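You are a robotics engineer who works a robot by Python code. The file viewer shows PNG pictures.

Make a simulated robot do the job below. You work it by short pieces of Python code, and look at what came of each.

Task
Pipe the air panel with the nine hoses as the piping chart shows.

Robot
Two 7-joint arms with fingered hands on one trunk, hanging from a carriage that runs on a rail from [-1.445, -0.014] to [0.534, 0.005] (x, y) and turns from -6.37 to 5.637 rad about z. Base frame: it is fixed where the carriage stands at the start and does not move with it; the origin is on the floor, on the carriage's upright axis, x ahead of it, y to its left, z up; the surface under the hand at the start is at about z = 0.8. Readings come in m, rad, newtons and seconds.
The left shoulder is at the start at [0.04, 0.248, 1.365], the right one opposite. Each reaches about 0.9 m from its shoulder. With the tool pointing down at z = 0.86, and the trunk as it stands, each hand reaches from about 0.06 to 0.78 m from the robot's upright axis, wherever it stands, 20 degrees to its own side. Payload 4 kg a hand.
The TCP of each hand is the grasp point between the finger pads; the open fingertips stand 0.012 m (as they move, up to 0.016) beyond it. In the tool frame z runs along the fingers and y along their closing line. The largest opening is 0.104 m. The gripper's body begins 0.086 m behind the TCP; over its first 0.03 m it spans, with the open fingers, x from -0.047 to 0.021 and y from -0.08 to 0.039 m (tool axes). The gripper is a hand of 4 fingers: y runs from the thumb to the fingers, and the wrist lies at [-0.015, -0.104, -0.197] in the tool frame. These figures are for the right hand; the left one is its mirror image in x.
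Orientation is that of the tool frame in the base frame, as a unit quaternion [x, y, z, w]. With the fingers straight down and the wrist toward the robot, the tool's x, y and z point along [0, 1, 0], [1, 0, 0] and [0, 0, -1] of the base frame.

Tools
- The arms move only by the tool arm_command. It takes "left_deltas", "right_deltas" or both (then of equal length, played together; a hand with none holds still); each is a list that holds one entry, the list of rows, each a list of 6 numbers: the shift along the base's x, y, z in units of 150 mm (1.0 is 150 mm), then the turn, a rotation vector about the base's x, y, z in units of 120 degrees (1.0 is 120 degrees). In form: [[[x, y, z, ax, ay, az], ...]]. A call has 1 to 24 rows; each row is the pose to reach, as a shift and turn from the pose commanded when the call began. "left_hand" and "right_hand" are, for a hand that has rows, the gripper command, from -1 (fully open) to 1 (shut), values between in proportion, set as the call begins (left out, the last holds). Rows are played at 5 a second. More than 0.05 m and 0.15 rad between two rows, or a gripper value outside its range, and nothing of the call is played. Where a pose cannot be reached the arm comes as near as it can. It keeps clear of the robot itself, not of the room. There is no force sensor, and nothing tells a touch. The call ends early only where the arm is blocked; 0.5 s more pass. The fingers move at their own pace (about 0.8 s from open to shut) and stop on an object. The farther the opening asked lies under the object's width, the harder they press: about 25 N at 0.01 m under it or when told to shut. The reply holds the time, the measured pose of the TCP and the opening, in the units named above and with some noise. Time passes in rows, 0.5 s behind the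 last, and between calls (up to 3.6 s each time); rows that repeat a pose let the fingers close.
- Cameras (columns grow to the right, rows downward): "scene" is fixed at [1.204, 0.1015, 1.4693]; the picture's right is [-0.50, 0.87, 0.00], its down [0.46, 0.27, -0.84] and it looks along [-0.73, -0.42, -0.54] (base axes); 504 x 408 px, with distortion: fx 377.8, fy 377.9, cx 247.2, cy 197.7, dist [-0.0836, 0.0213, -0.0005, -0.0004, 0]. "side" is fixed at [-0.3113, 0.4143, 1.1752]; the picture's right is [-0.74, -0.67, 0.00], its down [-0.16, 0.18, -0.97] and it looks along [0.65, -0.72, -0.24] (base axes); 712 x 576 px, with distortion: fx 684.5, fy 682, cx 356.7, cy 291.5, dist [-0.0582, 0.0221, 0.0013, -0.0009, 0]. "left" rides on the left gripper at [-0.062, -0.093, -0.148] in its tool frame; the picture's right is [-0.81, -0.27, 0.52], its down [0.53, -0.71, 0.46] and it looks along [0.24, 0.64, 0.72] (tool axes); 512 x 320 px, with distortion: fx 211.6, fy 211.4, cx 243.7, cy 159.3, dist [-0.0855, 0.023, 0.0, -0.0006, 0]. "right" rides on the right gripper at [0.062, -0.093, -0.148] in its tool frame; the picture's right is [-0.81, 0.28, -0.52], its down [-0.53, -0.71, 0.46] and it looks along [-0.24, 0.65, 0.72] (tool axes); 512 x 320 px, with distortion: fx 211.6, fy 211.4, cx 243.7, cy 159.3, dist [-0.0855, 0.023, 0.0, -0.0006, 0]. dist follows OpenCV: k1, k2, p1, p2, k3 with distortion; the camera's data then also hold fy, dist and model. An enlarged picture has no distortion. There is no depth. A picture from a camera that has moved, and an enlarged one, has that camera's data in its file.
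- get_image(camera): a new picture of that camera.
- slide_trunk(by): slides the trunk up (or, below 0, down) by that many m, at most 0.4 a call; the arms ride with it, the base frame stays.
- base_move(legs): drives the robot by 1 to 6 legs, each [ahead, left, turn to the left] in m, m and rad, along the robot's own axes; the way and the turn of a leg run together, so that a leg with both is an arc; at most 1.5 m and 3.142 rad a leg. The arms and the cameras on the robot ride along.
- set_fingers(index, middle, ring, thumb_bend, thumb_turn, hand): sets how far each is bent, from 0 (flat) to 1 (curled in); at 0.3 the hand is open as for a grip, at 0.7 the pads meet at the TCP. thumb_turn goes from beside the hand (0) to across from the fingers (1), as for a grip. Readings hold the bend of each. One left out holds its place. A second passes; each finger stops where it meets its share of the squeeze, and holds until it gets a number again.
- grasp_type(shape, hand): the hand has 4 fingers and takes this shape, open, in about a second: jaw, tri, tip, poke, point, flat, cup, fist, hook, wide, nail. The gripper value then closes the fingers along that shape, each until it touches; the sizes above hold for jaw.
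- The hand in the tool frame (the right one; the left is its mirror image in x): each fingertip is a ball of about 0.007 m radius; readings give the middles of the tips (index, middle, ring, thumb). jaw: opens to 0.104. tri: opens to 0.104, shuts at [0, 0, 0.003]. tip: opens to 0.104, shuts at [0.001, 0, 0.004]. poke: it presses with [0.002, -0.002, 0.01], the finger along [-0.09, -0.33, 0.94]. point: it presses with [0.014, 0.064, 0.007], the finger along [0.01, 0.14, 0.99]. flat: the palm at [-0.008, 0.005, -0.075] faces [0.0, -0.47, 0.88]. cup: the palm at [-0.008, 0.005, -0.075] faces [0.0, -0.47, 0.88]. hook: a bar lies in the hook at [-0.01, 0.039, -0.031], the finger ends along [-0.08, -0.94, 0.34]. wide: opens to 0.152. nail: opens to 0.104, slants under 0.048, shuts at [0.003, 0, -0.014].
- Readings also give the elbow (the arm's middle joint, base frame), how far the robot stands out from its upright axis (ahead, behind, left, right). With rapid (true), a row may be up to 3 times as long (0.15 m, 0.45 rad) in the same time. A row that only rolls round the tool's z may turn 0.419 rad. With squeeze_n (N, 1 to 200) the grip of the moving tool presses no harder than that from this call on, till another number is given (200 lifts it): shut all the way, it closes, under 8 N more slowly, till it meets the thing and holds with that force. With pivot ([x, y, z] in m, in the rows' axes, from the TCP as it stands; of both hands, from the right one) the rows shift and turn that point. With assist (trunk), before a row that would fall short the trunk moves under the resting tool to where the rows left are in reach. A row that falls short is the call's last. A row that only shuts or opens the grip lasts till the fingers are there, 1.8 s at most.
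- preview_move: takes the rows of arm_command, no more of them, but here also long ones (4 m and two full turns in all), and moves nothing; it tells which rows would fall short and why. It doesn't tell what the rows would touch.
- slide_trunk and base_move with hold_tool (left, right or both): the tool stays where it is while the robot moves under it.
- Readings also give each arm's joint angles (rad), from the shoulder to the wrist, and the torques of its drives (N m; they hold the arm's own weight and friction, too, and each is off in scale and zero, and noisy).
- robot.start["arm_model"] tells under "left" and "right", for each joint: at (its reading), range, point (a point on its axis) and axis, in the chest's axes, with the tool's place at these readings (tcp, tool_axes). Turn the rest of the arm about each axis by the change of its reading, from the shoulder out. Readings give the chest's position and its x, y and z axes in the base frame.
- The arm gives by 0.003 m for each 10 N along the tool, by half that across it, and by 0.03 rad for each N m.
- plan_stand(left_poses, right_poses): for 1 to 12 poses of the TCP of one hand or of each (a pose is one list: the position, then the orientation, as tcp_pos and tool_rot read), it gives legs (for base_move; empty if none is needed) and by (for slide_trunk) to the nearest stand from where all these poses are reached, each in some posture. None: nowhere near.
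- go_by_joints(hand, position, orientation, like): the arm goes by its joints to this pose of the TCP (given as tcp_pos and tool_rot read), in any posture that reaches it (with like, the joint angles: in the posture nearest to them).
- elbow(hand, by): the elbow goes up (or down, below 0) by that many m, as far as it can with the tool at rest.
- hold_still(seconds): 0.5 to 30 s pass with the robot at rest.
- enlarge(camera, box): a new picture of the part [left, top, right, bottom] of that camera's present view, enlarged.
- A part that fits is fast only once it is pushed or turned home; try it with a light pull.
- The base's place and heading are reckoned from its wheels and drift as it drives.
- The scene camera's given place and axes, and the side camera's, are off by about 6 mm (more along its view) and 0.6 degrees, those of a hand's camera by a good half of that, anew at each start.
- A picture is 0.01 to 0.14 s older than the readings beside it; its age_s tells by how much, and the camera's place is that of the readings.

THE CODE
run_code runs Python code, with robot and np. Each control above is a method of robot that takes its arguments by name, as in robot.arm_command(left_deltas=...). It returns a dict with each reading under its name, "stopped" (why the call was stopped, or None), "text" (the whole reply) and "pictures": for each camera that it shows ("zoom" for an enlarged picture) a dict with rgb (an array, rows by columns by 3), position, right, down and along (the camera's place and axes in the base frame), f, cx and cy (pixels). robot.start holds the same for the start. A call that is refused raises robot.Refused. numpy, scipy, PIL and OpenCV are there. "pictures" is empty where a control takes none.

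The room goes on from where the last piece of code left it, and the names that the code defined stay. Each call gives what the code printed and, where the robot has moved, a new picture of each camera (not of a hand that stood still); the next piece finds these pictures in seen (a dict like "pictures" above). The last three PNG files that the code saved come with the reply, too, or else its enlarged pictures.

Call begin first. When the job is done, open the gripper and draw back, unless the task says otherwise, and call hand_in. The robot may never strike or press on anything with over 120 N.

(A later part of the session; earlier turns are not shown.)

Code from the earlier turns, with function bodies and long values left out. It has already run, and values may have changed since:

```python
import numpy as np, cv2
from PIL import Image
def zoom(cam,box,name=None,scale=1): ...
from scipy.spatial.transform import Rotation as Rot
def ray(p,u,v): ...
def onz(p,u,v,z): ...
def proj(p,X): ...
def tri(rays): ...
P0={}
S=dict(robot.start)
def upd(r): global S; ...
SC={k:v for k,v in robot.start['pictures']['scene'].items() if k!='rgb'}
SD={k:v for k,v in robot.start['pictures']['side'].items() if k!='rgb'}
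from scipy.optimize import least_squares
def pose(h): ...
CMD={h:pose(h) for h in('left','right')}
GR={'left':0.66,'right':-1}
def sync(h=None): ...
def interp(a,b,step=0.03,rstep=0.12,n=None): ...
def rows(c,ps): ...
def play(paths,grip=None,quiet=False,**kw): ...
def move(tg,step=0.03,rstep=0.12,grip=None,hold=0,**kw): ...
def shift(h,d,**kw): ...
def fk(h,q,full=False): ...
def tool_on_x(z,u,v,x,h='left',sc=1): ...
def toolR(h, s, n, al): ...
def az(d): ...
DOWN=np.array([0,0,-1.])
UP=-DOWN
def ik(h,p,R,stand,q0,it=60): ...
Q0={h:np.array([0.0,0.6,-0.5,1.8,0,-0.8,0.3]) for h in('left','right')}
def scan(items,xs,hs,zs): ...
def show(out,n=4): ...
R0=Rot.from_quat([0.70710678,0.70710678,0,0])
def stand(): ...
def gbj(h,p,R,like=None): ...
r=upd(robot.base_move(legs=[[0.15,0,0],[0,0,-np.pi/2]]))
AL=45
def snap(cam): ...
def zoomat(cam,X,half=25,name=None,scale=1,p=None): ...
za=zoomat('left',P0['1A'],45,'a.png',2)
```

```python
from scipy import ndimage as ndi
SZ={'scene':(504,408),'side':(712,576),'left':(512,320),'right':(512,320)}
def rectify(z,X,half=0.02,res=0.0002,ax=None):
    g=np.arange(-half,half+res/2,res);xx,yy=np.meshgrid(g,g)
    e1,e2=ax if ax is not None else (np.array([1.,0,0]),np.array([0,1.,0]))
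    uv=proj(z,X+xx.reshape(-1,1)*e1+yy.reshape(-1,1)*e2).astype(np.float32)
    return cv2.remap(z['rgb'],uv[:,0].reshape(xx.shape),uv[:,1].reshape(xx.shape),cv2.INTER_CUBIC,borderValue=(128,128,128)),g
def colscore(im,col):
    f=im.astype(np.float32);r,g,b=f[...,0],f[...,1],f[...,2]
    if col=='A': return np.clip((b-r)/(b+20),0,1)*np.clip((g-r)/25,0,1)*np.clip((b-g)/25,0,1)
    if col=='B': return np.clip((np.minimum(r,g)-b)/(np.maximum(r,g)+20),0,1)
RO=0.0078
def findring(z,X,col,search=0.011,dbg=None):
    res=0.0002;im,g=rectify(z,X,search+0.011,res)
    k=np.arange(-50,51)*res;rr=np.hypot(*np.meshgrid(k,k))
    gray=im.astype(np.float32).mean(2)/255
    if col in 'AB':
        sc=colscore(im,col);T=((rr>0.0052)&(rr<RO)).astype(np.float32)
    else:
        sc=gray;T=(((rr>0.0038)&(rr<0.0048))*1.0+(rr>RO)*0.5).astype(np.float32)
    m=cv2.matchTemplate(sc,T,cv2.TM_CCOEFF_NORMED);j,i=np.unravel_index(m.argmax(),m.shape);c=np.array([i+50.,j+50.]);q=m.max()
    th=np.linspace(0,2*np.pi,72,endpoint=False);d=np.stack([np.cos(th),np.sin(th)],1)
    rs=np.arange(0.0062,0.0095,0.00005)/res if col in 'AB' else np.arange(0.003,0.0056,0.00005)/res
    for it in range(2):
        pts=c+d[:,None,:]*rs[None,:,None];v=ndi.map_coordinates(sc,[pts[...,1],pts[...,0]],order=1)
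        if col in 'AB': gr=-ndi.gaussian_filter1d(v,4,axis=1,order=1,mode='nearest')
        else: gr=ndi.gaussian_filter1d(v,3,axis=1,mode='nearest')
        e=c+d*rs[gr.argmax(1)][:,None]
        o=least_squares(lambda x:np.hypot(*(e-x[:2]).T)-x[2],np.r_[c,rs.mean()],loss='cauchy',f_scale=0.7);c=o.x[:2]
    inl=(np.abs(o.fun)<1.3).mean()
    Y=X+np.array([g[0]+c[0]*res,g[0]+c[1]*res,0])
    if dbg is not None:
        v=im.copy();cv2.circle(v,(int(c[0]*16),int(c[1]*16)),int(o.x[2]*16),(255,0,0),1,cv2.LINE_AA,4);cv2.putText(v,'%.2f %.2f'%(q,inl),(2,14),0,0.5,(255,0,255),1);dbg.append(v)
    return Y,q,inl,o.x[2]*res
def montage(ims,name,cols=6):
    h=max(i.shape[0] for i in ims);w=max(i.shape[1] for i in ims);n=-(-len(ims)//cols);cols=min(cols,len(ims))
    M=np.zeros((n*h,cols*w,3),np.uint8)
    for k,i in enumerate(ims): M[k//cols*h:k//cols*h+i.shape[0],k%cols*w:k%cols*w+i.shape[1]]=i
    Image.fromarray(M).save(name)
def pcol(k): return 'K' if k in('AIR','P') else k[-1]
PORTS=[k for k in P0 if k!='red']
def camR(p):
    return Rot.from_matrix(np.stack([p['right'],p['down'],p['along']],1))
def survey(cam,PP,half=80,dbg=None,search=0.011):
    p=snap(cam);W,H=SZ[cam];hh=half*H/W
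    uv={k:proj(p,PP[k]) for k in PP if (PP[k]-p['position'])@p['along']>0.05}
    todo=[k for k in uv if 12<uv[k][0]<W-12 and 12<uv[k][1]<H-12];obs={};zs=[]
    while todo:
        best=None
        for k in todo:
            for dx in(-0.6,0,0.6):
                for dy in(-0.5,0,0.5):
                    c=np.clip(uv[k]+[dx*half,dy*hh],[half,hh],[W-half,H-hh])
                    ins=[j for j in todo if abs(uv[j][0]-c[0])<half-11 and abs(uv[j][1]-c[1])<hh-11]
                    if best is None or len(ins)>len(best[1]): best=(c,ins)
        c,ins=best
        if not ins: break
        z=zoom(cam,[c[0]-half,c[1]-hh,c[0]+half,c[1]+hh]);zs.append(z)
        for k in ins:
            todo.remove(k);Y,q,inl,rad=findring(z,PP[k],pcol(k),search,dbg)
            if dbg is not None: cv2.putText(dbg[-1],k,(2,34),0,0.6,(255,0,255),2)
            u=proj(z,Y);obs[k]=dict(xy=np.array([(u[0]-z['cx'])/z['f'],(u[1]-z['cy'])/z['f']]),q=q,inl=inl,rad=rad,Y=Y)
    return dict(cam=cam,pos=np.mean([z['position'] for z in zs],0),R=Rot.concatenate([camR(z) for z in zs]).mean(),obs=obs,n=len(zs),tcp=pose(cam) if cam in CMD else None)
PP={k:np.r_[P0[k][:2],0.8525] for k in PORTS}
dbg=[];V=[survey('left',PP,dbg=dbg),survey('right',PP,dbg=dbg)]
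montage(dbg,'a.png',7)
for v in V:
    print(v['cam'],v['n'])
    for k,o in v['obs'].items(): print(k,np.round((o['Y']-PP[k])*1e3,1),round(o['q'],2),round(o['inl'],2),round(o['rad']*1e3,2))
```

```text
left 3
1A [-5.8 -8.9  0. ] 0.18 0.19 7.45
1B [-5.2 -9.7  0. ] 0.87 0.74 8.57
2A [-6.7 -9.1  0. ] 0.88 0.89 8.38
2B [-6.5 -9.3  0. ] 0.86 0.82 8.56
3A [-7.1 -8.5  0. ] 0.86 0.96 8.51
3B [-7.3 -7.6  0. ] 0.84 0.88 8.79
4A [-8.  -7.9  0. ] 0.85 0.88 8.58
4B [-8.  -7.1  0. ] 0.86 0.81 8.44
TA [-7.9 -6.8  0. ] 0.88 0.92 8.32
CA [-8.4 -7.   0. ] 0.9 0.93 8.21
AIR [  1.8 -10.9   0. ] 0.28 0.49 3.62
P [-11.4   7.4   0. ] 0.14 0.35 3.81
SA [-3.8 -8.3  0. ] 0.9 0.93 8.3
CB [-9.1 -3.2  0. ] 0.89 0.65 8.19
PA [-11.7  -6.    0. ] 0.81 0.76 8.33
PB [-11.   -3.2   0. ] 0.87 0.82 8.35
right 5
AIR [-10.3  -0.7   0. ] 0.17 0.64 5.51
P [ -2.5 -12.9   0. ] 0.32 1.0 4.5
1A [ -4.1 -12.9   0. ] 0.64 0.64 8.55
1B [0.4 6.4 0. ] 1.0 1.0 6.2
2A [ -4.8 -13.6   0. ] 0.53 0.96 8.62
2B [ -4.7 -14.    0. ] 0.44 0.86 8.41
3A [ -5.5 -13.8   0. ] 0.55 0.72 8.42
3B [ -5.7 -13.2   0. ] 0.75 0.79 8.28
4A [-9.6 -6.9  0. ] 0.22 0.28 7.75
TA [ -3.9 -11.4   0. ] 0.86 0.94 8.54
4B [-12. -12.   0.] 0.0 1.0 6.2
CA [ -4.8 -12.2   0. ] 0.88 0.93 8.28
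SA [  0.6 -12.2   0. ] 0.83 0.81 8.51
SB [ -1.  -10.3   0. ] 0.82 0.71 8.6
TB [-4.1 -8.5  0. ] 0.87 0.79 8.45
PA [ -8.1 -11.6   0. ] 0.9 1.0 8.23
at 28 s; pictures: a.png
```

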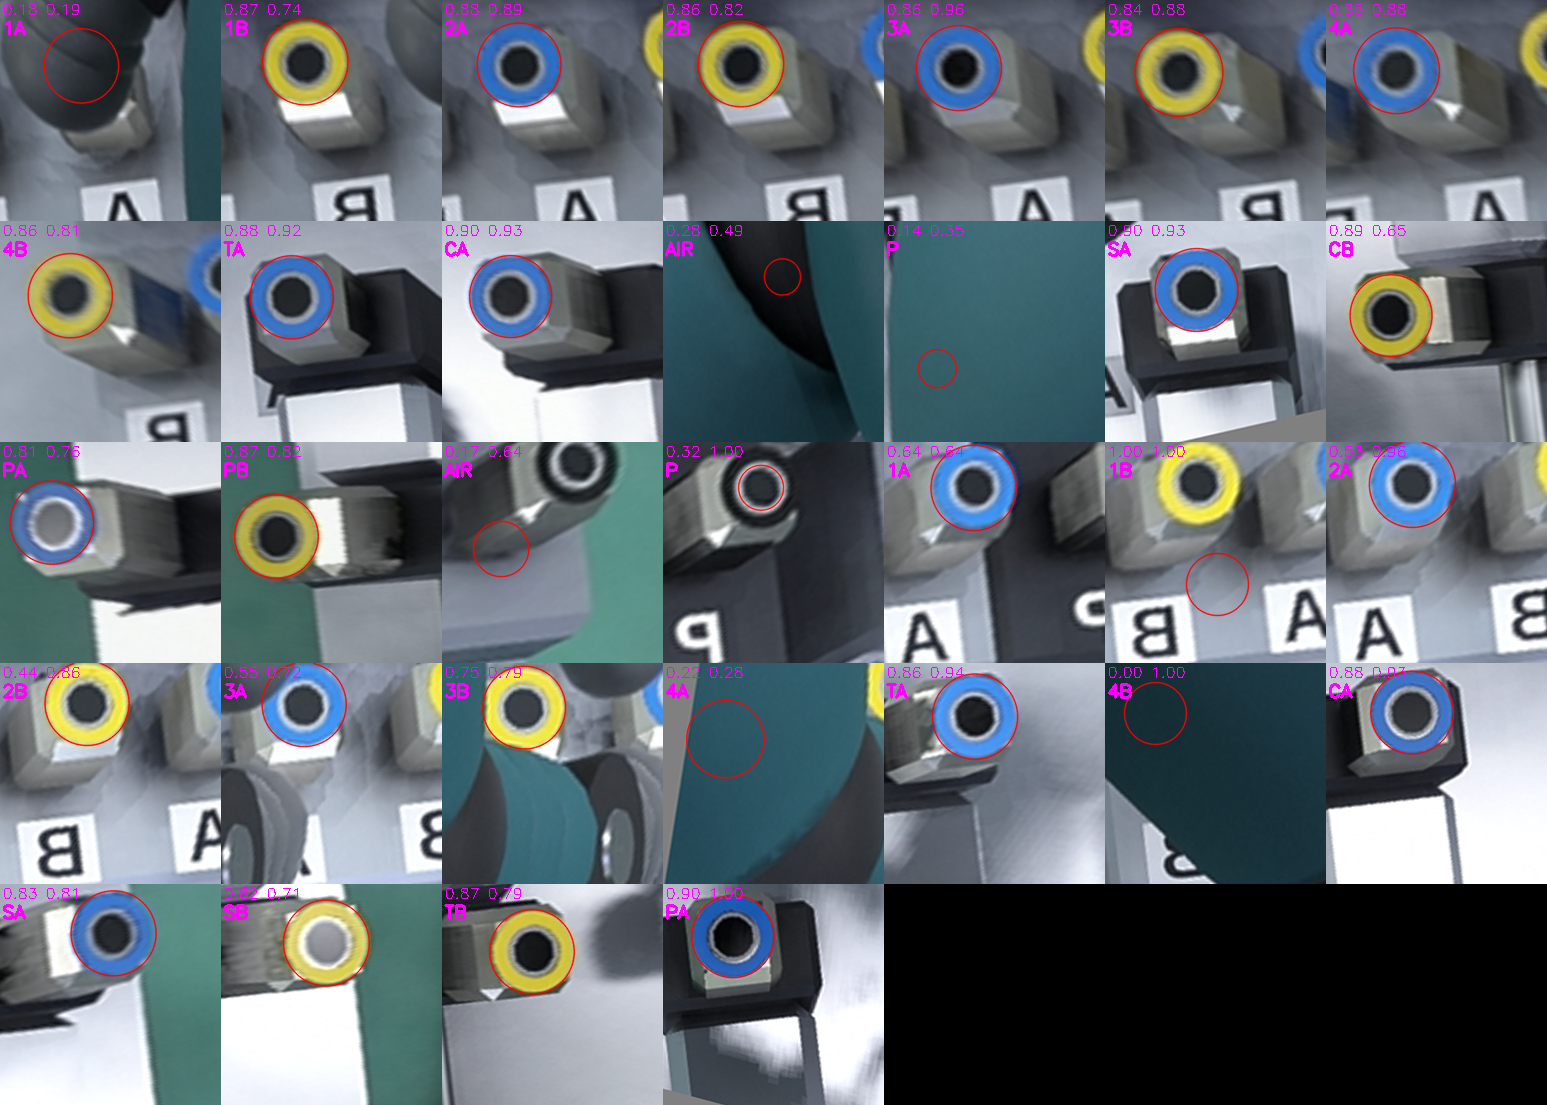

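```python
RO=0.0082
def findring(z,X,col,search=0.008,dbg=None):
    res=0.0002;im,g=rectify(z,X,search+0.011,res)
    k=np.arange(-50,51)*res;rr=np.hypot(*np.meshgrid(k,k))
    gray=im.astype(np.float32).mean(2)/255
    if col in 'AB':
        sc=colscore(im,col);T=((rr>0.005)&(rr<RO)).astype(np.float32)
        sc=sc+np.random.rand(*sc.shape).astype(np.float32)*1e-2
    else:
        sc=gray[8:-8,8:-8];sc=np.pad(sc,8,mode='edge');T=cv2.GaussianBlur((((rr>0.0038)&(rr<0.0050))*1.0).astype(np.float32),(0,0),2)
    if col in 'AB': m=cv2.matchTemplate(sc,T,cv2.TM_CCOEFF_NORMED)
    else: m=np.nan_to_num(cv2.matchTemplate(sc,T,cv2.TM_CCOEFF_NORMED,mask=(rr<0.0072).astype(np.float32)),posinf=0,neginf=0)
    j,i=np.unravel_index(m.argmax(),m.shape);c=np.array([i+50.,j+50.]);q=m.max()
    th=np.linspace(0,np.pi,30,endpoint=False);d=(np.stack([np.cos(th),np.sin(th)],1)[:,None,:]*(np.arange(0.003,0.0063,0.0002)/res)[None,:,None]).reshape(-1,2)
    f=cv2.GaussianBlur(im.astype(np.float32),(0,0),1.2)
    def sm(p): return np.concatenate([ndi.map_coordinates(f[...,ch],[p[:,1],p[:,0]],order=1,mode='nearest') for ch in range(3)])
    o=least_squares(lambda x:sm(x+d)-sm(x-d),c,loss='soft_l1',f_scale=10,diff_step=1e-3);c=o.x
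    asym=np.sqrt(np.mean(o.fun**2))/(np.std(sm(c+d))+1e-6)
    Y=X+np.array([g[0]+c[0]*res,g[0]+c[1]*res,0])
    if dbg is not None:
        v=im.copy();cv2.circle(v,(int(c[0]*16),int(c[1]*16)),int(0.0049/res*16),(255,0,0),1,cv2.LINE_AA,4);cv2.putText(v,'%.2f %.2f'%(q,asym),(2,14),0,0.5,(255,0,255),1);dbg.append(v)
    return Y,q,asym,0
PP={k:np.r_[P0[k][:2]+[-0.006,-0.009],0.8525] for k in PORTS}
dbg=[];V=[survey('left',PP,dbg=dbg,search=0.009),survey('right',PP,dbg=dbg,search=0.009)]
montage(dbg,'a.png',8)
for pl,pr in [(((0.33,-0.22,0.96),20,45),((-0.05,-0.2,0.96),165,45)),(((0.30,-0.36,0.95),-25,50),((0.02,-0.33,0.95),210,50)),(((0.34,-0.25,1.02),0,15),((-0.03,-0.22,1.02),180,15))]:
    move({h:(np.array(t[0]),toolR(h,DOWN,az(t[1]),t[2])) for h,t in(('left',pl),('right',pr))},hold=3)
    V+=[survey('left',PP,search=0.009),survey('right',PP,search=0.009)]
for v in V: print(v['cam'],v['n'],[k for k,o in v['obs'].items() if o['q']>0.6 and o['inl']<0.4])
```

```text
left at [ 0.3293 -0.2209  0.9599] err mm [-0.7 -0.9 -0.1] deg [-0.06 -0.11 -0.02] open 0.0165
right at [-0.0507 -0.2004  0.9595] err mm [-0.7 -0.4 -0.5] deg [0.27 0.16 0.3 ] open 0.0183
left at [ 0.3013 -0.3615  0.9508] err mm [ 1.3 -1.5  0.8] deg [ 0.02  0.03 -0.1 ] open 0.0165
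right at [ 0.0191 -0.331   0.9493] err mm [-0.9 -1.  -0.7] deg [0.15 0.2  0.02] open 0.0183
left at [ 0.3278 -0.2831  1.0009] err mm [-12.2 -33.1 -19.1] deg [ 2.33  9.63 -6.91] open 0.0165
right at [-0.0151 -0.2545  0.9979] err mm [ 14.9 -34.5 -22.1] deg [  2.76 -10.6    8.94] open 0.0183
left 4 ['1B', '2A', '2B', '3A', '3B', '4A', '4B', 'TA', 'CA', 'SA', 'CB', 'PB', 'TB']
right 5 ['P', '1A', '1B', '2A', '2B', '3A', '3B', 'TA', 'CA', 'SA', 'TB']
left 4 ['P', '1A', '1B', '2A', '2B', '3A', '3B', '4A', '4B', 'TA', 'CA', 'PA', 'AIR', 'SA', 'SB', 'TB']
right 4 ['P', '1A', '1B', '2A', '2B', '3A', '3B', '4A', '4B', 'TA', 'CA', 'PA', 'SA', 'SB', 'TB', 'CB', 'PB']
left 4 ['1A', '1B', '2A', '2B', '3A', '3B', 'CA', 'TA', 'CB', 'TB']
right 3 ['P', '1A', '1B', '2A', 'TA', '4B', 'TB', 'CB']
left 4 ['P', '1A', '1B', '2A', '2B', '3A', '3B', '4A', '4B', 'TA', 'CA', 'SA', 'SB', 'TB', 'CB', 'PB']
right 4 ['P', '1A', '1B', '2A', '2B', '3A', '3B', '4A', 'TA', 'SA', 'TB', 'CA', 'CB', 'PA', 'PB']
at 37 s; pictures: scene, right, left, side, a.png
```

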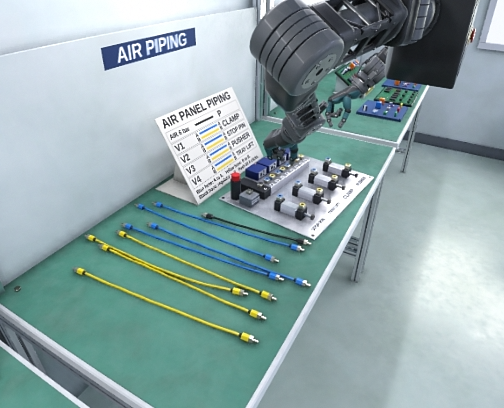

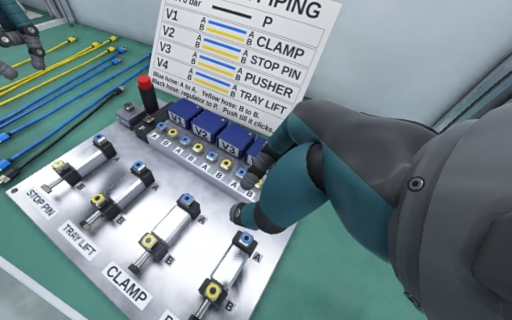

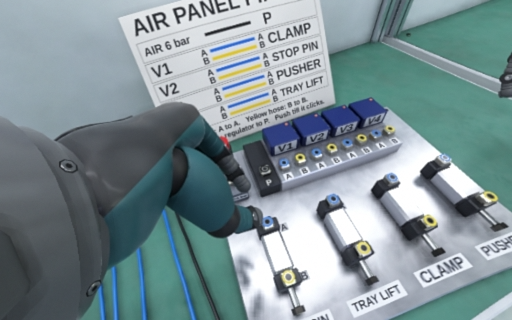

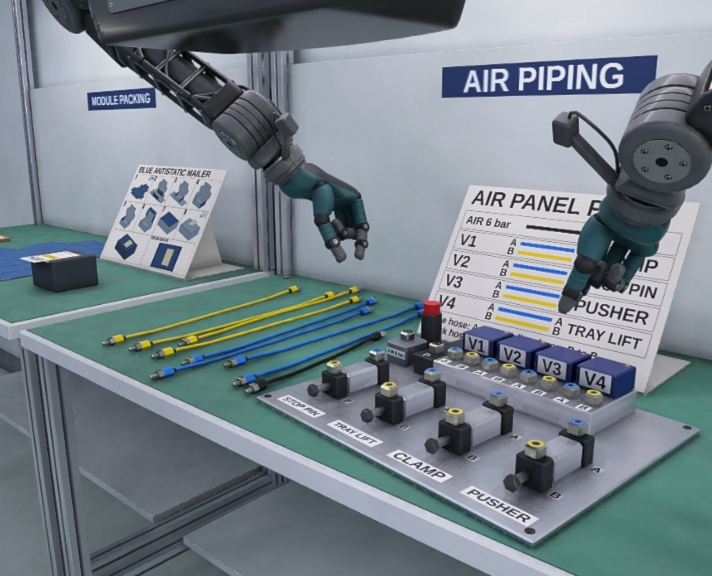

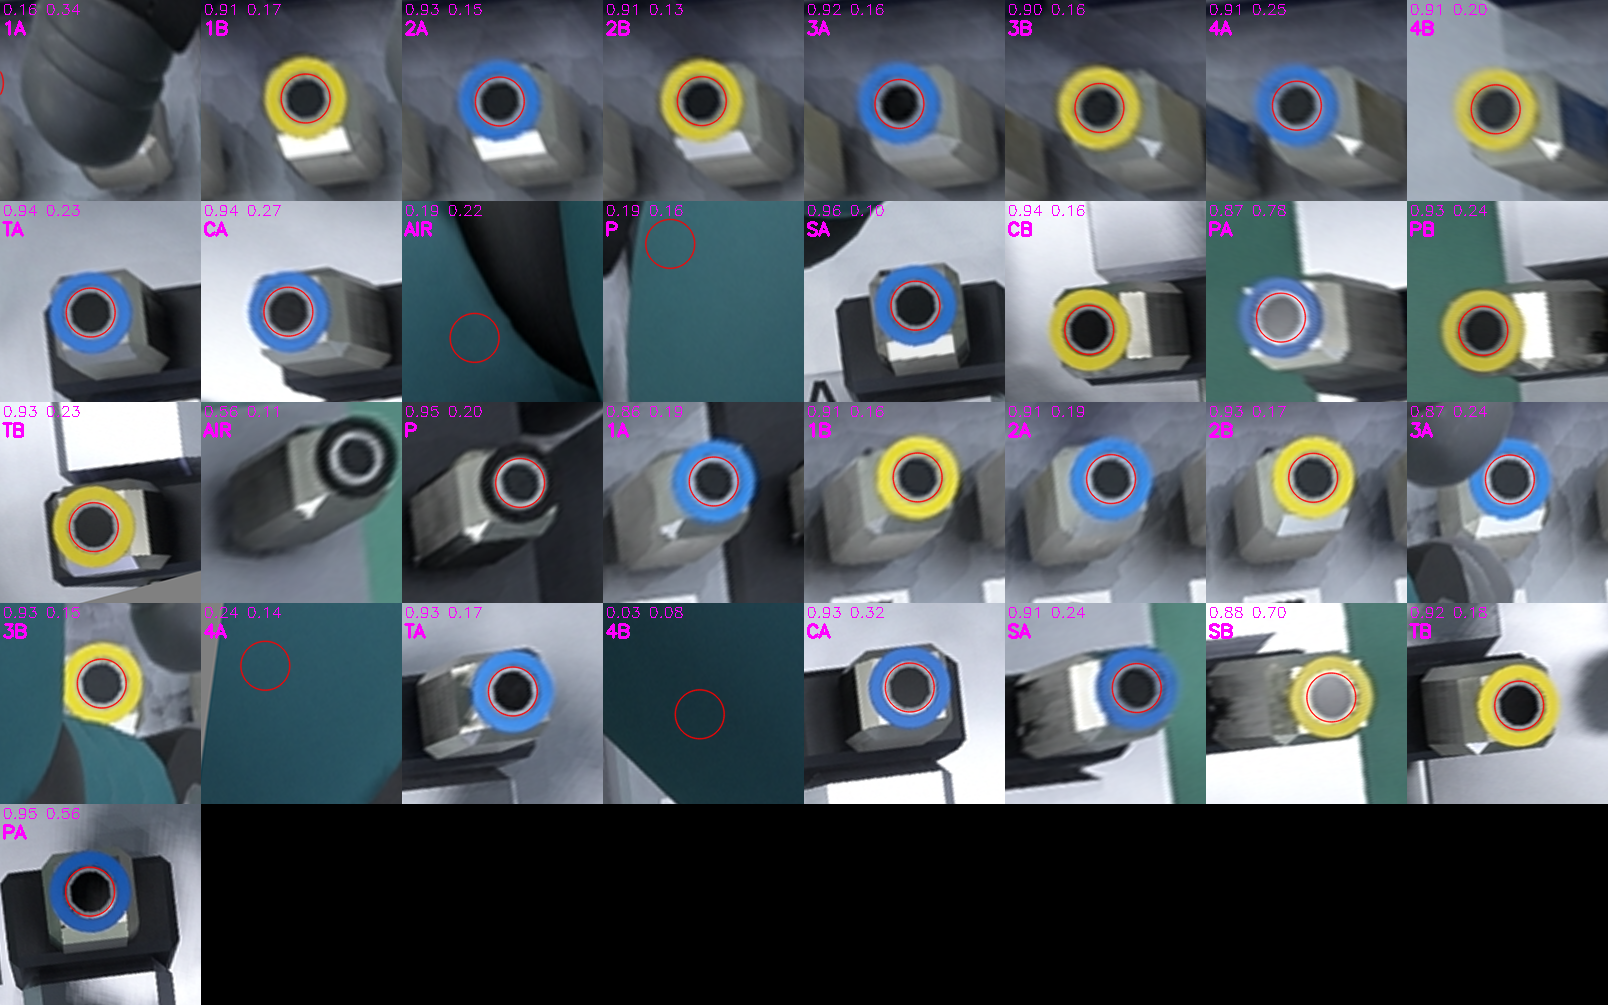

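```python
print(S['text'][:900]); print([k for k in S if k not in robot.start])
sync()
PP['AIR']=PP['AIR']+[0,0,0.004]
move({'left':(np.array([0.42,-0.40,0.98]),toolR('left',DOWN,az(-20),55)),'right':(np.array([0.17,-0.34,0.96]),toolR('right',DOWN,az(200),45))},hold=3)
V+=[survey('left',PP,search=0.009),survey('right',PP,search=0.009)]
move({'left':(np.array([0.52,-0.36,1.02]),toolR('left',DOWN,az(0),45)),'right':(np.array([-0.16,-0.36,1.0]),toolR('right',DOWN,az(180),45))},hold=3)
V+=[survey('left',PP,search=0.012),survey('right',PP,search=0.012)]
dbg=[];VF=[survey('scene',{k:P0[k] for k in PORTS},half=42,dbg=dbg),survey('side',{k:P0[k] for k in PORTS},half=60,dbg=dbg)]
montage(dbg,'a.png',9)
for v in V[-4:]+VF: print(v['cam'],v['n'],[k for k,o in v['obs'].items() if o['q']>0.6 and o['inl']<0.4])
```

```text
time: 37.0
left_tcp_pos: [0.3278, -0.2831, 1.0009]
left_tool_rot: [0.975, -0.057, -0.213, -0.028]
left_opening: 0.0165
left_shape: tip
left_bend: [0.63, 0.93, 0.95, 0.63, 1.0]
left_fingertips: [[0.0002, 0.016, 0.0031], [0.0098, -0.0036, -0.0475], [0.0249, -0.0071, -0.0559], [-0.0002, -0.0168, 0.0032]]
left_joint angles: [1.588, 1.405, -2.581, 2.484, -0.164, -0.604, 1.99]
left_joint torques: [5.88, -0.79, 4.99, 4.69, -0.33, 0.25, 0.08]
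left_elbow: [0.7131, -0.1119, 1.3789]
right_tcp_pos: [-0.0151, -0.2545, 0.9979]
right_tool_rot: [0.972, 0.074, 0.221, -0.034]
right_opening: 0.0183
right_shape: tip
right_bend: [0.63, 0.93, 0.95, 0.63, 1.0]
right_fingertips: [[-0.0003, 0.0149, 0.0034], [-0.0092, -0.0041, -0.0474], [-0.0248, -0.0076, -0.0546], [0.0002, -0.0162, 0.0034]]
right_joint angles: [0.723, 1.456, -1.768, 2.513, -0.141, -0.611, 1.81]
right_joint torques: [4.19, 6.09, 3.24, 4.82, -0.39
["left joints allow a turn about the tool's z of", "right joints allow a turn about the tool's z of", 'right hand out of reach, approached as far as the arm can']
left at [ 0.4205 -0.3993  0.9789] err mm [ 0.5  0.7 -1.1] deg [0.04 0.31 0.01] open 0.0165
right at [ 0.1712 -0.337   0.9596] err mm [ 1.2  3.  -0.4] deg [ 0.03  0.26 -0.03] open 0.0183
left at [ 0.5209 -0.3602  1.018 ] err mm [ 0.9 -0.2 -2. ] deg [0.04 0.03 0.11] open 0.0165
right at [-0.1594 -0.359   0.9997] err mm [ 0.6  1.  -0.3] deg [0.21 0.33 0.09] open 0.0183
left 3 ['P', '1A', 'TA', 'SA', 'TB']
right 3 ['AIR', '1A', 'SA', '2B', '3A', '3B', 'SB', 'TA']
left 3 ['P', '1A', '1B', '2A', '2B', '3A', '3B', '4A', '4B', 'CA', 'TB', 'CB', 'AIR']
right 3 ['P', '1A', '1B', '2A', '2B', '3A', '3B', '4A', '4B', 'TA', 'TB', 'CA', 'PA']
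scene 3 ['1A', '1B', '2B', '3B', '4B', 'SA', 'TB', 'CA', 'PA', 'AIR', 'P', 'SB', 'CB', 'PB']
side 4 ['1B', 'CB', '3A', '3B', '4B', 'SB', 'TB', 'PB']
at 43 s; pictures: scene, right, left, side, a.png
```

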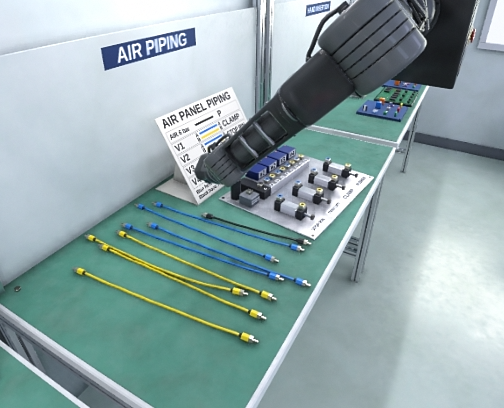

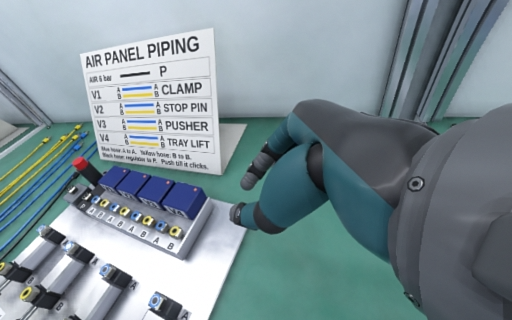

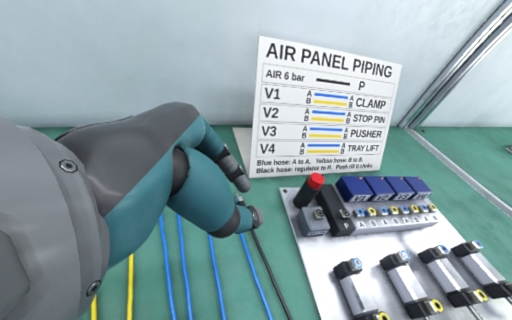

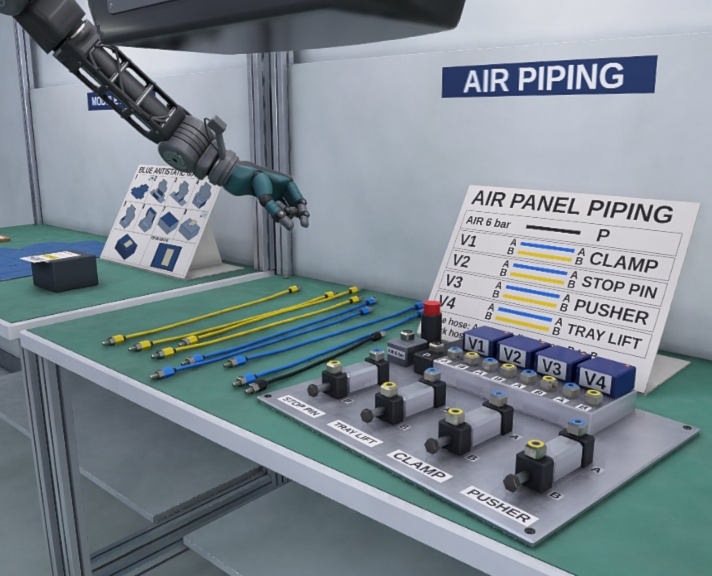

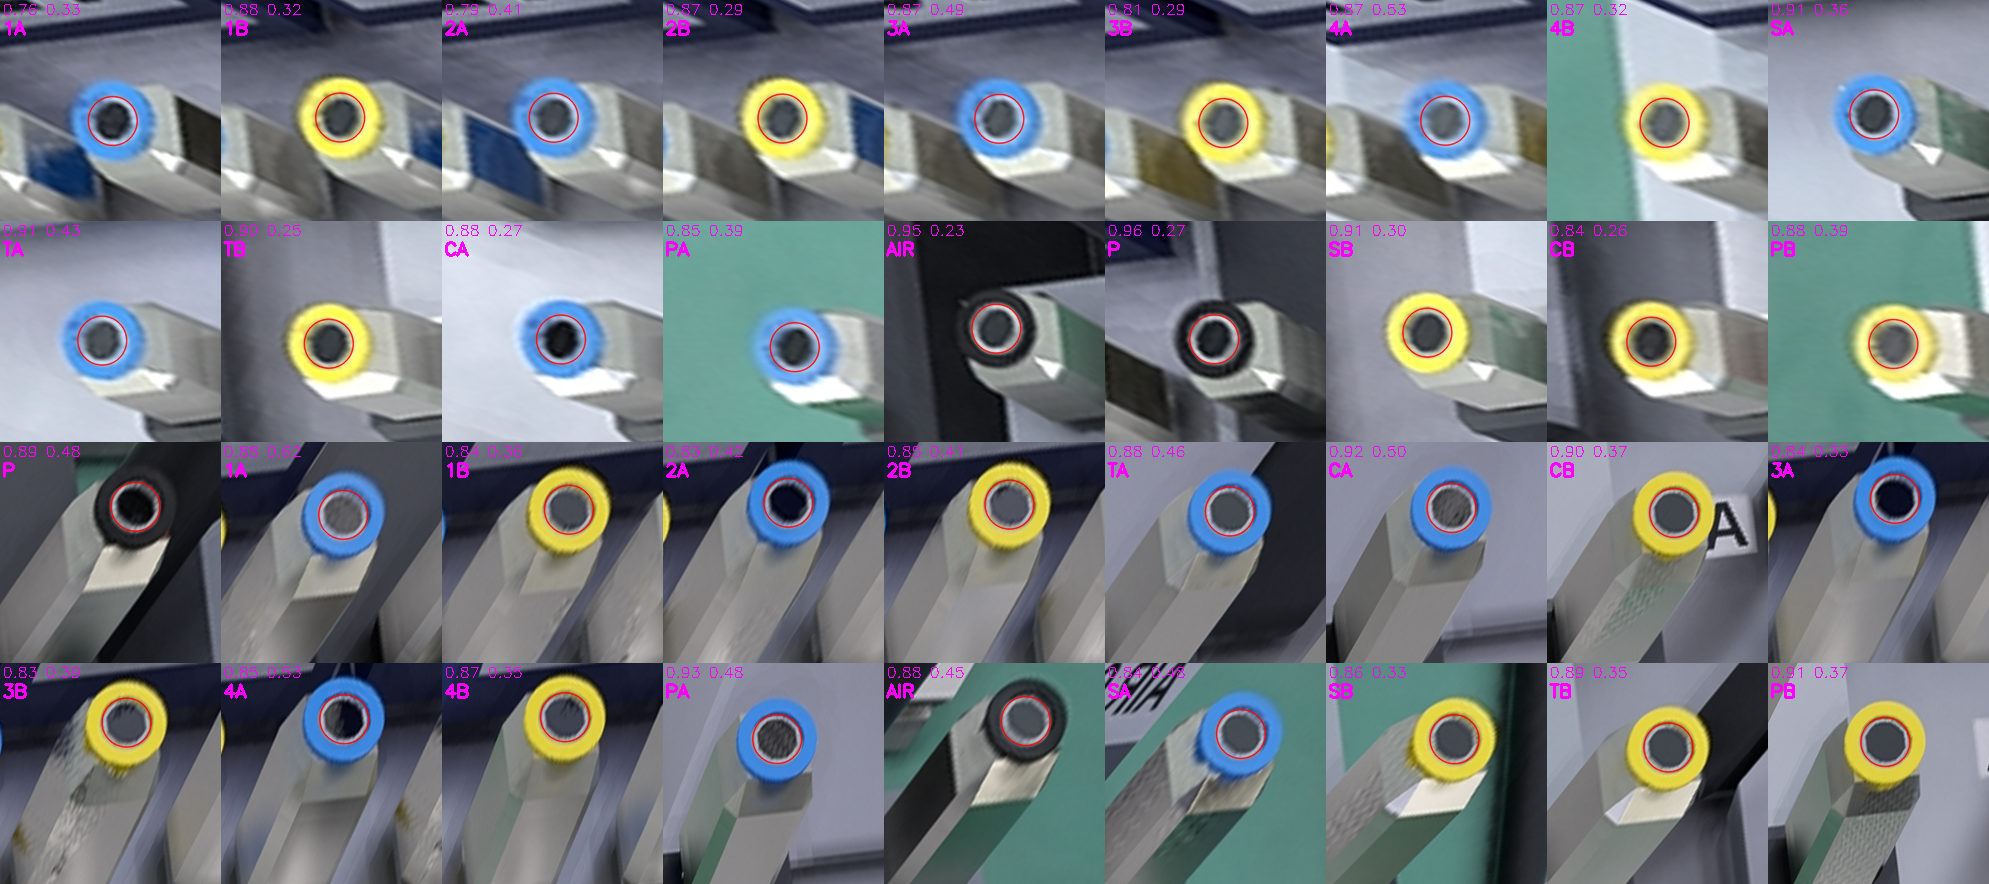

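```python
def good(o): return o['q']>0.75 and o['inl']<0.7
VA=V+VF;cams=['left','right','scene','side']
def unpack(x):
    X=x[:54].reshape(18,3);C=x[54:78].reshape(4,6);N=x[78:].reshape(-1,6);return X,C,N
def campose(v,c,n=np.zeros(6)):
    return v['pos']+v['R'].apply(c[:3]+n[:3]),v['R']*Rot.from_rotvec(c[3:]+n[3:])
def resid(x,det=False):
    X,C,N=unpack(x);out=[];D=[]
    for i,v in enumerate(VA):
        p,R=campose(v,C[cams.index(v['cam'])],N[i] if i<len(V) else np.zeros(6))
        ks=[k for k,o in v['obs'].items() if good(o)]
        c=R.inv().apply(X[[PORTS.index(k) for k in ks]]-p)
        e=(c[:,:2]-np.array([v['obs'][k]['xy'] for k in ks])*c[:,2:])
        out.append(e.ravel()/0.00012);D.append((v['cam'],ks,e))
    if det: return D
    out.append((N/[.0005,.0005,.0005,.002,.002,.002]).ravel());out.append((C/[.006,.006,.006,.01,.01,.01]).ravel()*0.5)
    return np.concatenate(out)
x0=np.r_[np.array([PP[k] for k in PORTS]).ravel(),np.zeros(24+6*len(V))]
o=least_squares(resid,x0,x_scale=1e-3,loss='soft_l1',max_nfev=60)
o=least_squares(resid,o.x,x_scale=1e-3,loss='cauchy',f_scale=2,max_nfev=40)
X,C,N=unpack(o.x)
for c,ks,e in resid(o.x,True): print(c,len(ks),np.round(np.median(np.linalg.norm(e,axis=1))*1e3,2),np.round(np.linalg.norm(e,axis=1).max()*1e3,2))
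print(C*[1e3,1e3,1e3,57.3,57.3,57.3]);print(np.round(N*[1e3,1e3,1e3,57.3,57.3,57.3],2))
PW={k:X[i].copy() for i,k in enumerate(PORTS)};CAL={c:C[i].copy() for i,c in enumerate(cams)}
U=PW['1A']-PW['4B'];U[2]=0;U/=np.linalg.norm(U);Wd=np.cross(UP,U);PHI=np.degrees(np.arctan2(U[1],U[0]));print(PHI)
for k in PORTS: print(k,PW[k],np.round(np.array([(PW[k]-PW['4B'])@U,(PW[k]-PW['4B'])@Wd])*1e3,2))
```

```text
left 13 0.02 0.07
right 12 0.02 0.08
left 17 0.02 0.05
right 17 0.01 0.06
left 15 0.03 0.18
right 9 0.03 0.05
left 17 0.03 0.1
right 15 0.03 0.07
left 11 0.05 0.25
right 9 0.03 0.05
left 14 0.03 0.09
right 14 0.02 0.14
scene 18 0.05 0.35
side 18 0.03 0.1
[[-1.566   0.8342  0.8301  0.0688  0.0193 -0.1019]
 [-3.1094  3.3842 -0.3178 -0.0209  0.2541  0.1742]
 [-8.9819  0.7144 -9.701   0.2225  0.0921 -0.2552]
 [ 3.0205 -2.5605 -0.3875 -0.1674  0.163   0.1098]]
[[-0.05 -0.19  1.   -0.05  0.07 -0.04]
 [-0.69  0.7  -0.1   0.03 -0.06  0.01]
 [-0.15  0.03 -0.34  0.02  0.02  0.  ]
 [ 0.4  -0.09  0.14  0.04  0.01 -0.03]
 [-0.49  0.05  0.01 -0.03 -0.03  0.01]
 [ 0.59  0.51 -0.28 -0.17  0.02 -0.05]
 [-0.14  0.1  -0.63  0.03  0.   -0.08]
 [-0.47 -0.81 -0.43 -0.02 -0.    0.01]
 [ 0.56  0.39  0.42  0.04 -0.02  0.07]
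 [-0.06 -0.17  0.44  0.    0.01  0.08]
 [ 0.34 -0.37 -0.11  0.   -0.04  0.02]
 [ 0.12 -0.13  0.21  0.05  0.02 -0.02]]
-6.950934686167003
AIR [ 0.3199 -0.4085  0.8571] [326.01   0.02]
P [ 0.2584 -0.401   0.8532] [264.     0.01]
1A [ 0.2217 -0.3966  0.8532] [227.02   0.  ]
1B [ 0.1899 -0.3927  0.8533] [195.02  -0.01]
2A [ 0.1572 -0.3887  0.8533] [162.02  -0.  ]
2B [ 0.1254 -0.3848  0.8534] [130.01  -0.01]
3A [ 0.0926 -0.3808  0.8534] [97.03  0.  ]
3B [ 0.0609 -0.377   0.8535] [65.02  0.01]
4A [ 0.0281 -0.373   0.8535] [32.04  0.01]
4B [-0.0037 -0.3691  0.8536] [0. 0.]
SA [ 0.2997 -0.3104  0.8552] [294.01  94.97]
SB [ 0.3094 -0.231   0.8552] [294.03 175.  ]
TA [ 0.1905 -0.2971  0.8553] [184.  95.]
TB [ 0.2002 -0.2176  0.8554] [184.01 175.01]
CA [ 0.0813 -0.2837  0.8554] [74.   95.02]
CB [ 0.091  -0.2043  0.8555] [ 74.   175.03]
PA [-0.0279 -0.2704  0.8556] [-36.01  95.06]
PB [-0.0182 -0.1909  0.8557] [-36.03 175.09]
at 43 s; pictures: none, as the robot has not moved
```

```python
import pickle
pickle.dump(dict(PW=PW,CAL=CAL,V=V,VF=VF),open('cal.pkl','wb'))
DR=[Rot.identity(),np.zeros(3)]   # world = DR[0]*reading + DR[1]
def toW(p,R=None): 
    return DR[0].apply(p)+DR[1] if R is None else (DR[0].apply(p)+DR[1],DR[0]*R)
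def toB(p,R=None):
    return DR[0].inv().apply(np.array(p)-DR[1]) if R is None else (DR[0].inv().apply(np.array(p)-DR[1]),DR[0].inv()*R)
def setpose(p,pos,R):
    q=dict(p);M=R.as_matrix();q['position']=np.array(pos);q['right'],q['down'],q['along']=M[:,0],M[:,1],M[:,2];return q
def fix(p,cam):
    R=camR(p);c=CAL[cam];pos=np.array(p['position'])+R.apply(c[:3]);R=R*Rot.from_rotvec(c[3:])
    if cam in('left','right'): pos,R=toW(pos,R)
    q=setpose(p,pos,R);q['cam']=cam;return q
SCw=fix(SC,'scene');SDw=fix(SD,'side')
def camnow(cam): return {'scene':SCw,'side':SDw}.get(cam) or fix(snap(cam),cam)
def zw(cam,X,half=None,p=None):
    if p is None: p=camnow(cam)
    W,H=SZ[cam]
    if half is None: half=W/12
    c=proj(p,X);hh=half*H/W;c=np.clip(c,[half,hh],[W-half,H-hh])
    return fix(zoom(cam,[c[0]-half,c[1]-hh,c[0]+half,c[1]+hh]),cam)
def save(z,name,scale=2):
    im=z['rgb'] if isinstance(z,dict) else z
    Image.fromarray(cv2.resize(im,None,fx=scale,fy=scale,interpolation=cv2.INTER_CUBIC)).save(name)
_play=play
def play(paths,grip=None,quiet=False,**kw):
    n=len(next(iter(paths.values())));i=0;ok=True
    while i<n and ok:
        a=dict(kw)
        for h,ps in paths.items():
            a[h+'_deltas']=[rows(CMD[h],ps[i:i+24])]
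            if grip and h in grip and i==0: a[h+'_hand']=float(grip[h]);GR[h]=grip[h]
        r=upd(robot.arm_command(**a))
        extra=[(k,v) for k,v in r.items() if k not in robot.start and 'joints allow' not in k]
        for h,ps in paths.items(): CMD[h]=ps[min(i+24,n)-1]
        if r['stopped'] or extra:
            print('!! SHORT/STOPPED',r['stopped'],extra);ok=False
            for h in paths: print(h,'missing',np.round((CMD[h][0]-pose(h)[0])*1e3,1),S[h+'_joint angles']);sync(h)
        i+=24
    if not quiet:
        for h in paths:
            p,R=pose(h);print(h,'at',p,'err mm',np.round((p-CMD[h][0])*1e3,1),'deg',np.round(np.degrees((R*CMD[h][1].inv()).as_rotvec()),2),'open',S[h+'_opening'])
    return ok
move({'left':(np.array([0.47,-0.27,0.90]),toolR('left',DOWN,az(30),45))},hold=3)
Kn=np.array([0.415,-0.175,0.81])
zK=[zw('left',Kn),zw('scene',Kn),zw('side',Kn)]
save(zK[0],'a.png');save(zK[1],'b.png');save(zK[2],'c.png',1.5)
print(S['left_joint angles'],S['right_joint angles'])
```

```text
left at [ 0.471  -0.2691  0.8988] err mm [ 1.   0.9 -1.2] deg [-0.48  0.04 -0.2 ] open 0.0165
[0.988, 1.391, -2.461, 2.028, 1.923, 0.949, 0.333] [-0.597, 1.693, -0.361, 2.033, 0.922, 0.284, 1.183]
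at 45 s; pictures: scene, left, side, a.png, b.png, c.png
```

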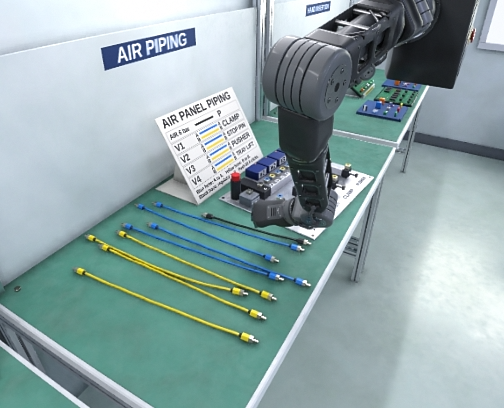

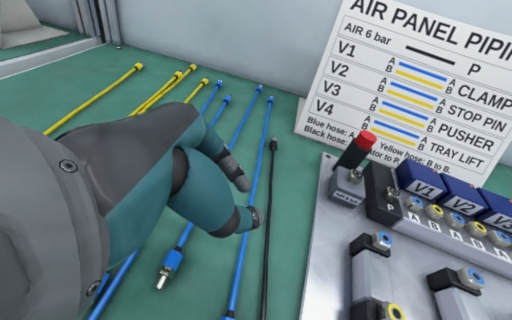

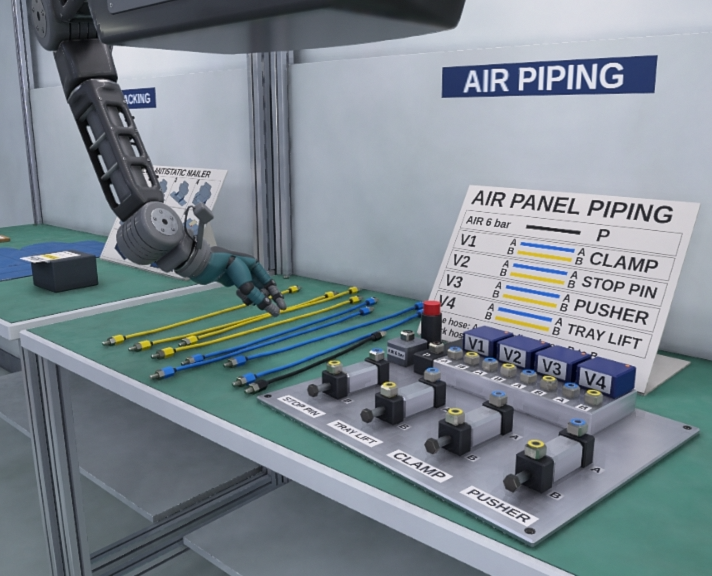

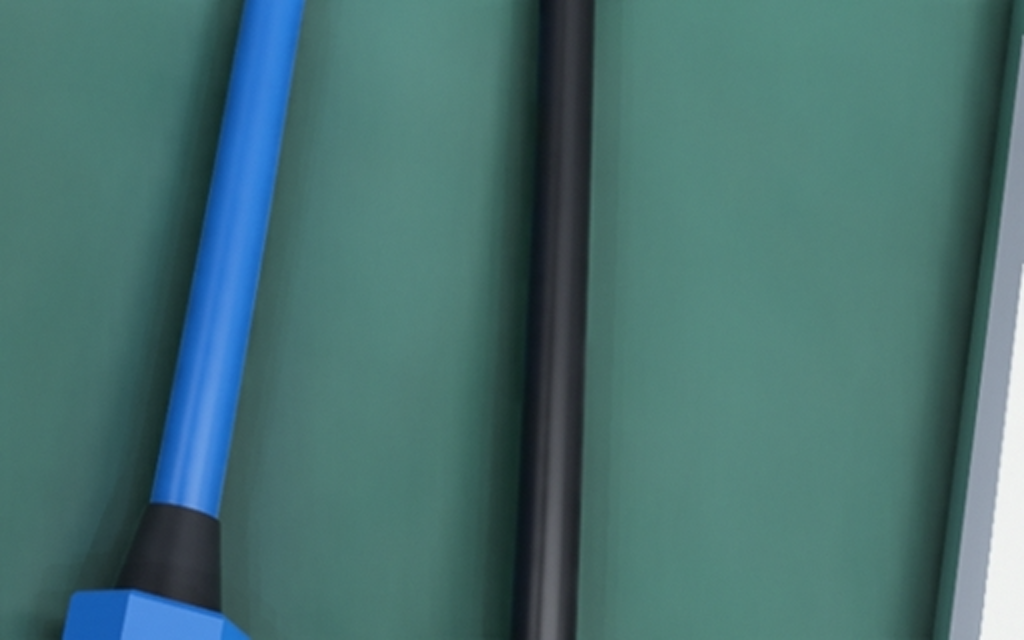

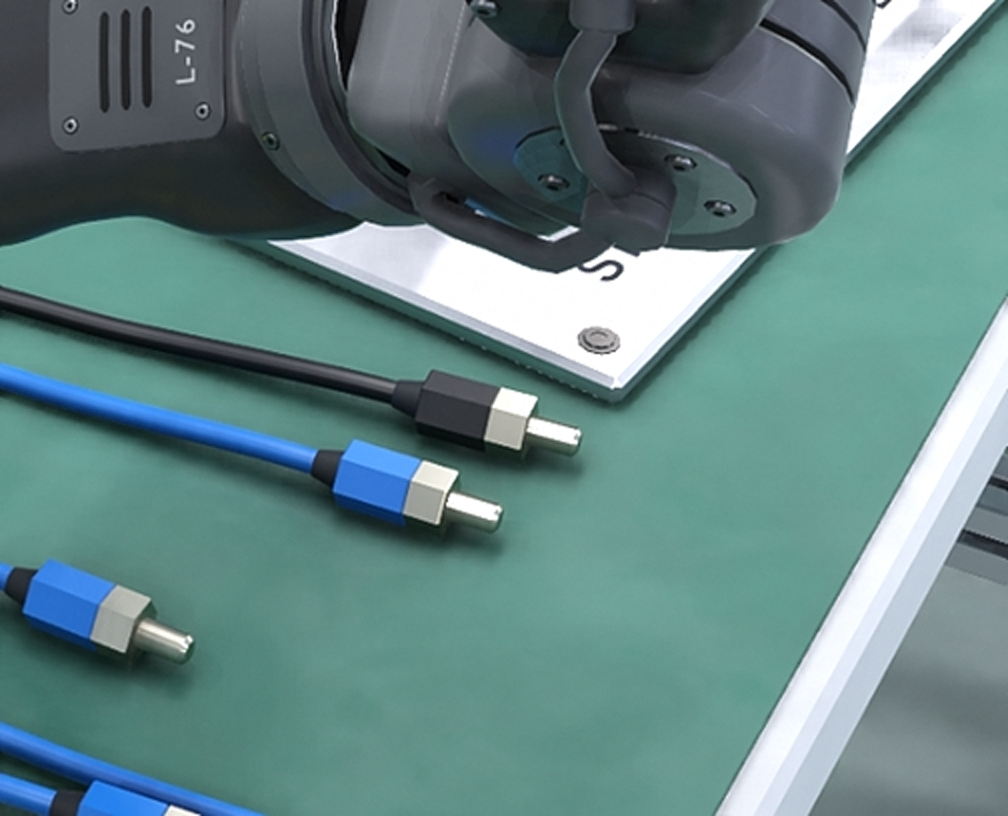

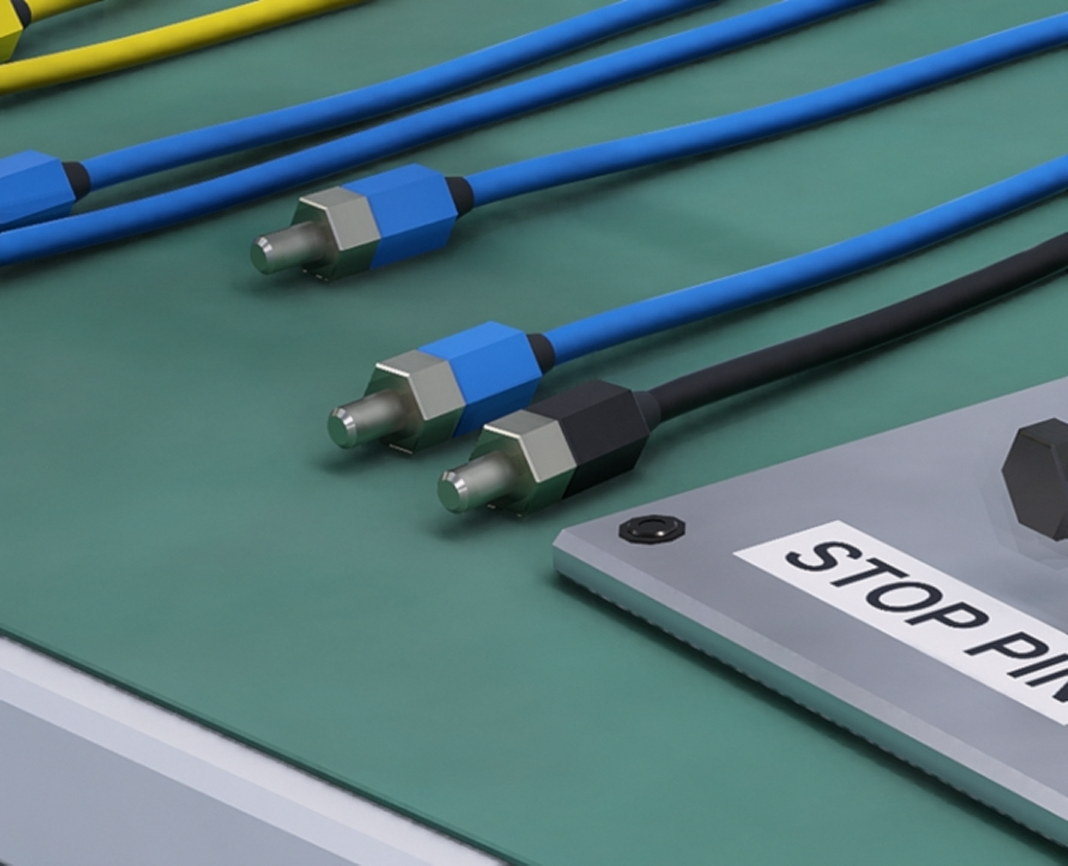

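```python
T={}
for n,a,b in [('tip',(499,517),(338,430)),('f+',(446,494),(376,363)),('f-',(458,470),(410,373)),('m+',(409,484),(418,349)),('m-',(421,459),(449,359)),('b+',(343,463),(493,320)),('b-',(356,439),(525,331)),('screw',(599,337),(652,526))]:
    X,e=tri([ray(zK[1],(a[0]+.5)/2-.5,(a[1]+.5)/2-.5),ray(zK[2],(b[0]+.5)/1.5-.5,(b[1]+.5)/1.5-.5)]);T[n]=X;print(n,X,np.round(np.array(e)*1e3,2))
f=(T['f+']+T['f-'])/2;m=(T['m+']+T['m-'])/2;b=(T['b+']+T['b-'])/2
a=(f-b)/np.linalg.norm(f-b);print(a,'side',np.linalg.norm(T['f+']-T['f-']),np.linalg.norm(T['m+']-T['m-']),'metal',np.linalg.norm(f-m),'col',np.linalg.norm(m-b),'stem',(T['tip']-f)@a,'h',f[2]-T['tip'][2])
z=zw('left',[0.52,-0.23,0.81]);save(z,'a.png');zB2=z
```

```text
tip [ 0.4481 -0.161   0.8058] [0.28 0.28]
f+ [ 0.4534 -0.1727  0.8122] [0.34 0.34]
f- [ 0.4449 -0.1733  0.8127] [0.07 0.07]
m+ [ 0.4539 -0.1817  0.8119] [0.46 0.46]
m- [ 0.4456 -0.1821  0.8126] [0.11 0.11]
b+ [ 0.4547 -0.1981  0.812 ] [0.65 0.65]
b- [ 0.4462 -0.1984  0.8125] [0.18 0.18]
screw [ 0.3756 -0.1655  0.8077] [0.14 0.14]
[-0.0491  0.9988  0.0071] side 0.0085379906221167 0.008354289801859283 metal 0.008942144370941601 col 0.016330724687230704 stem 0.0120324615815679 h 0.00663819284989009
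at 45 s; pictures: a.png
```

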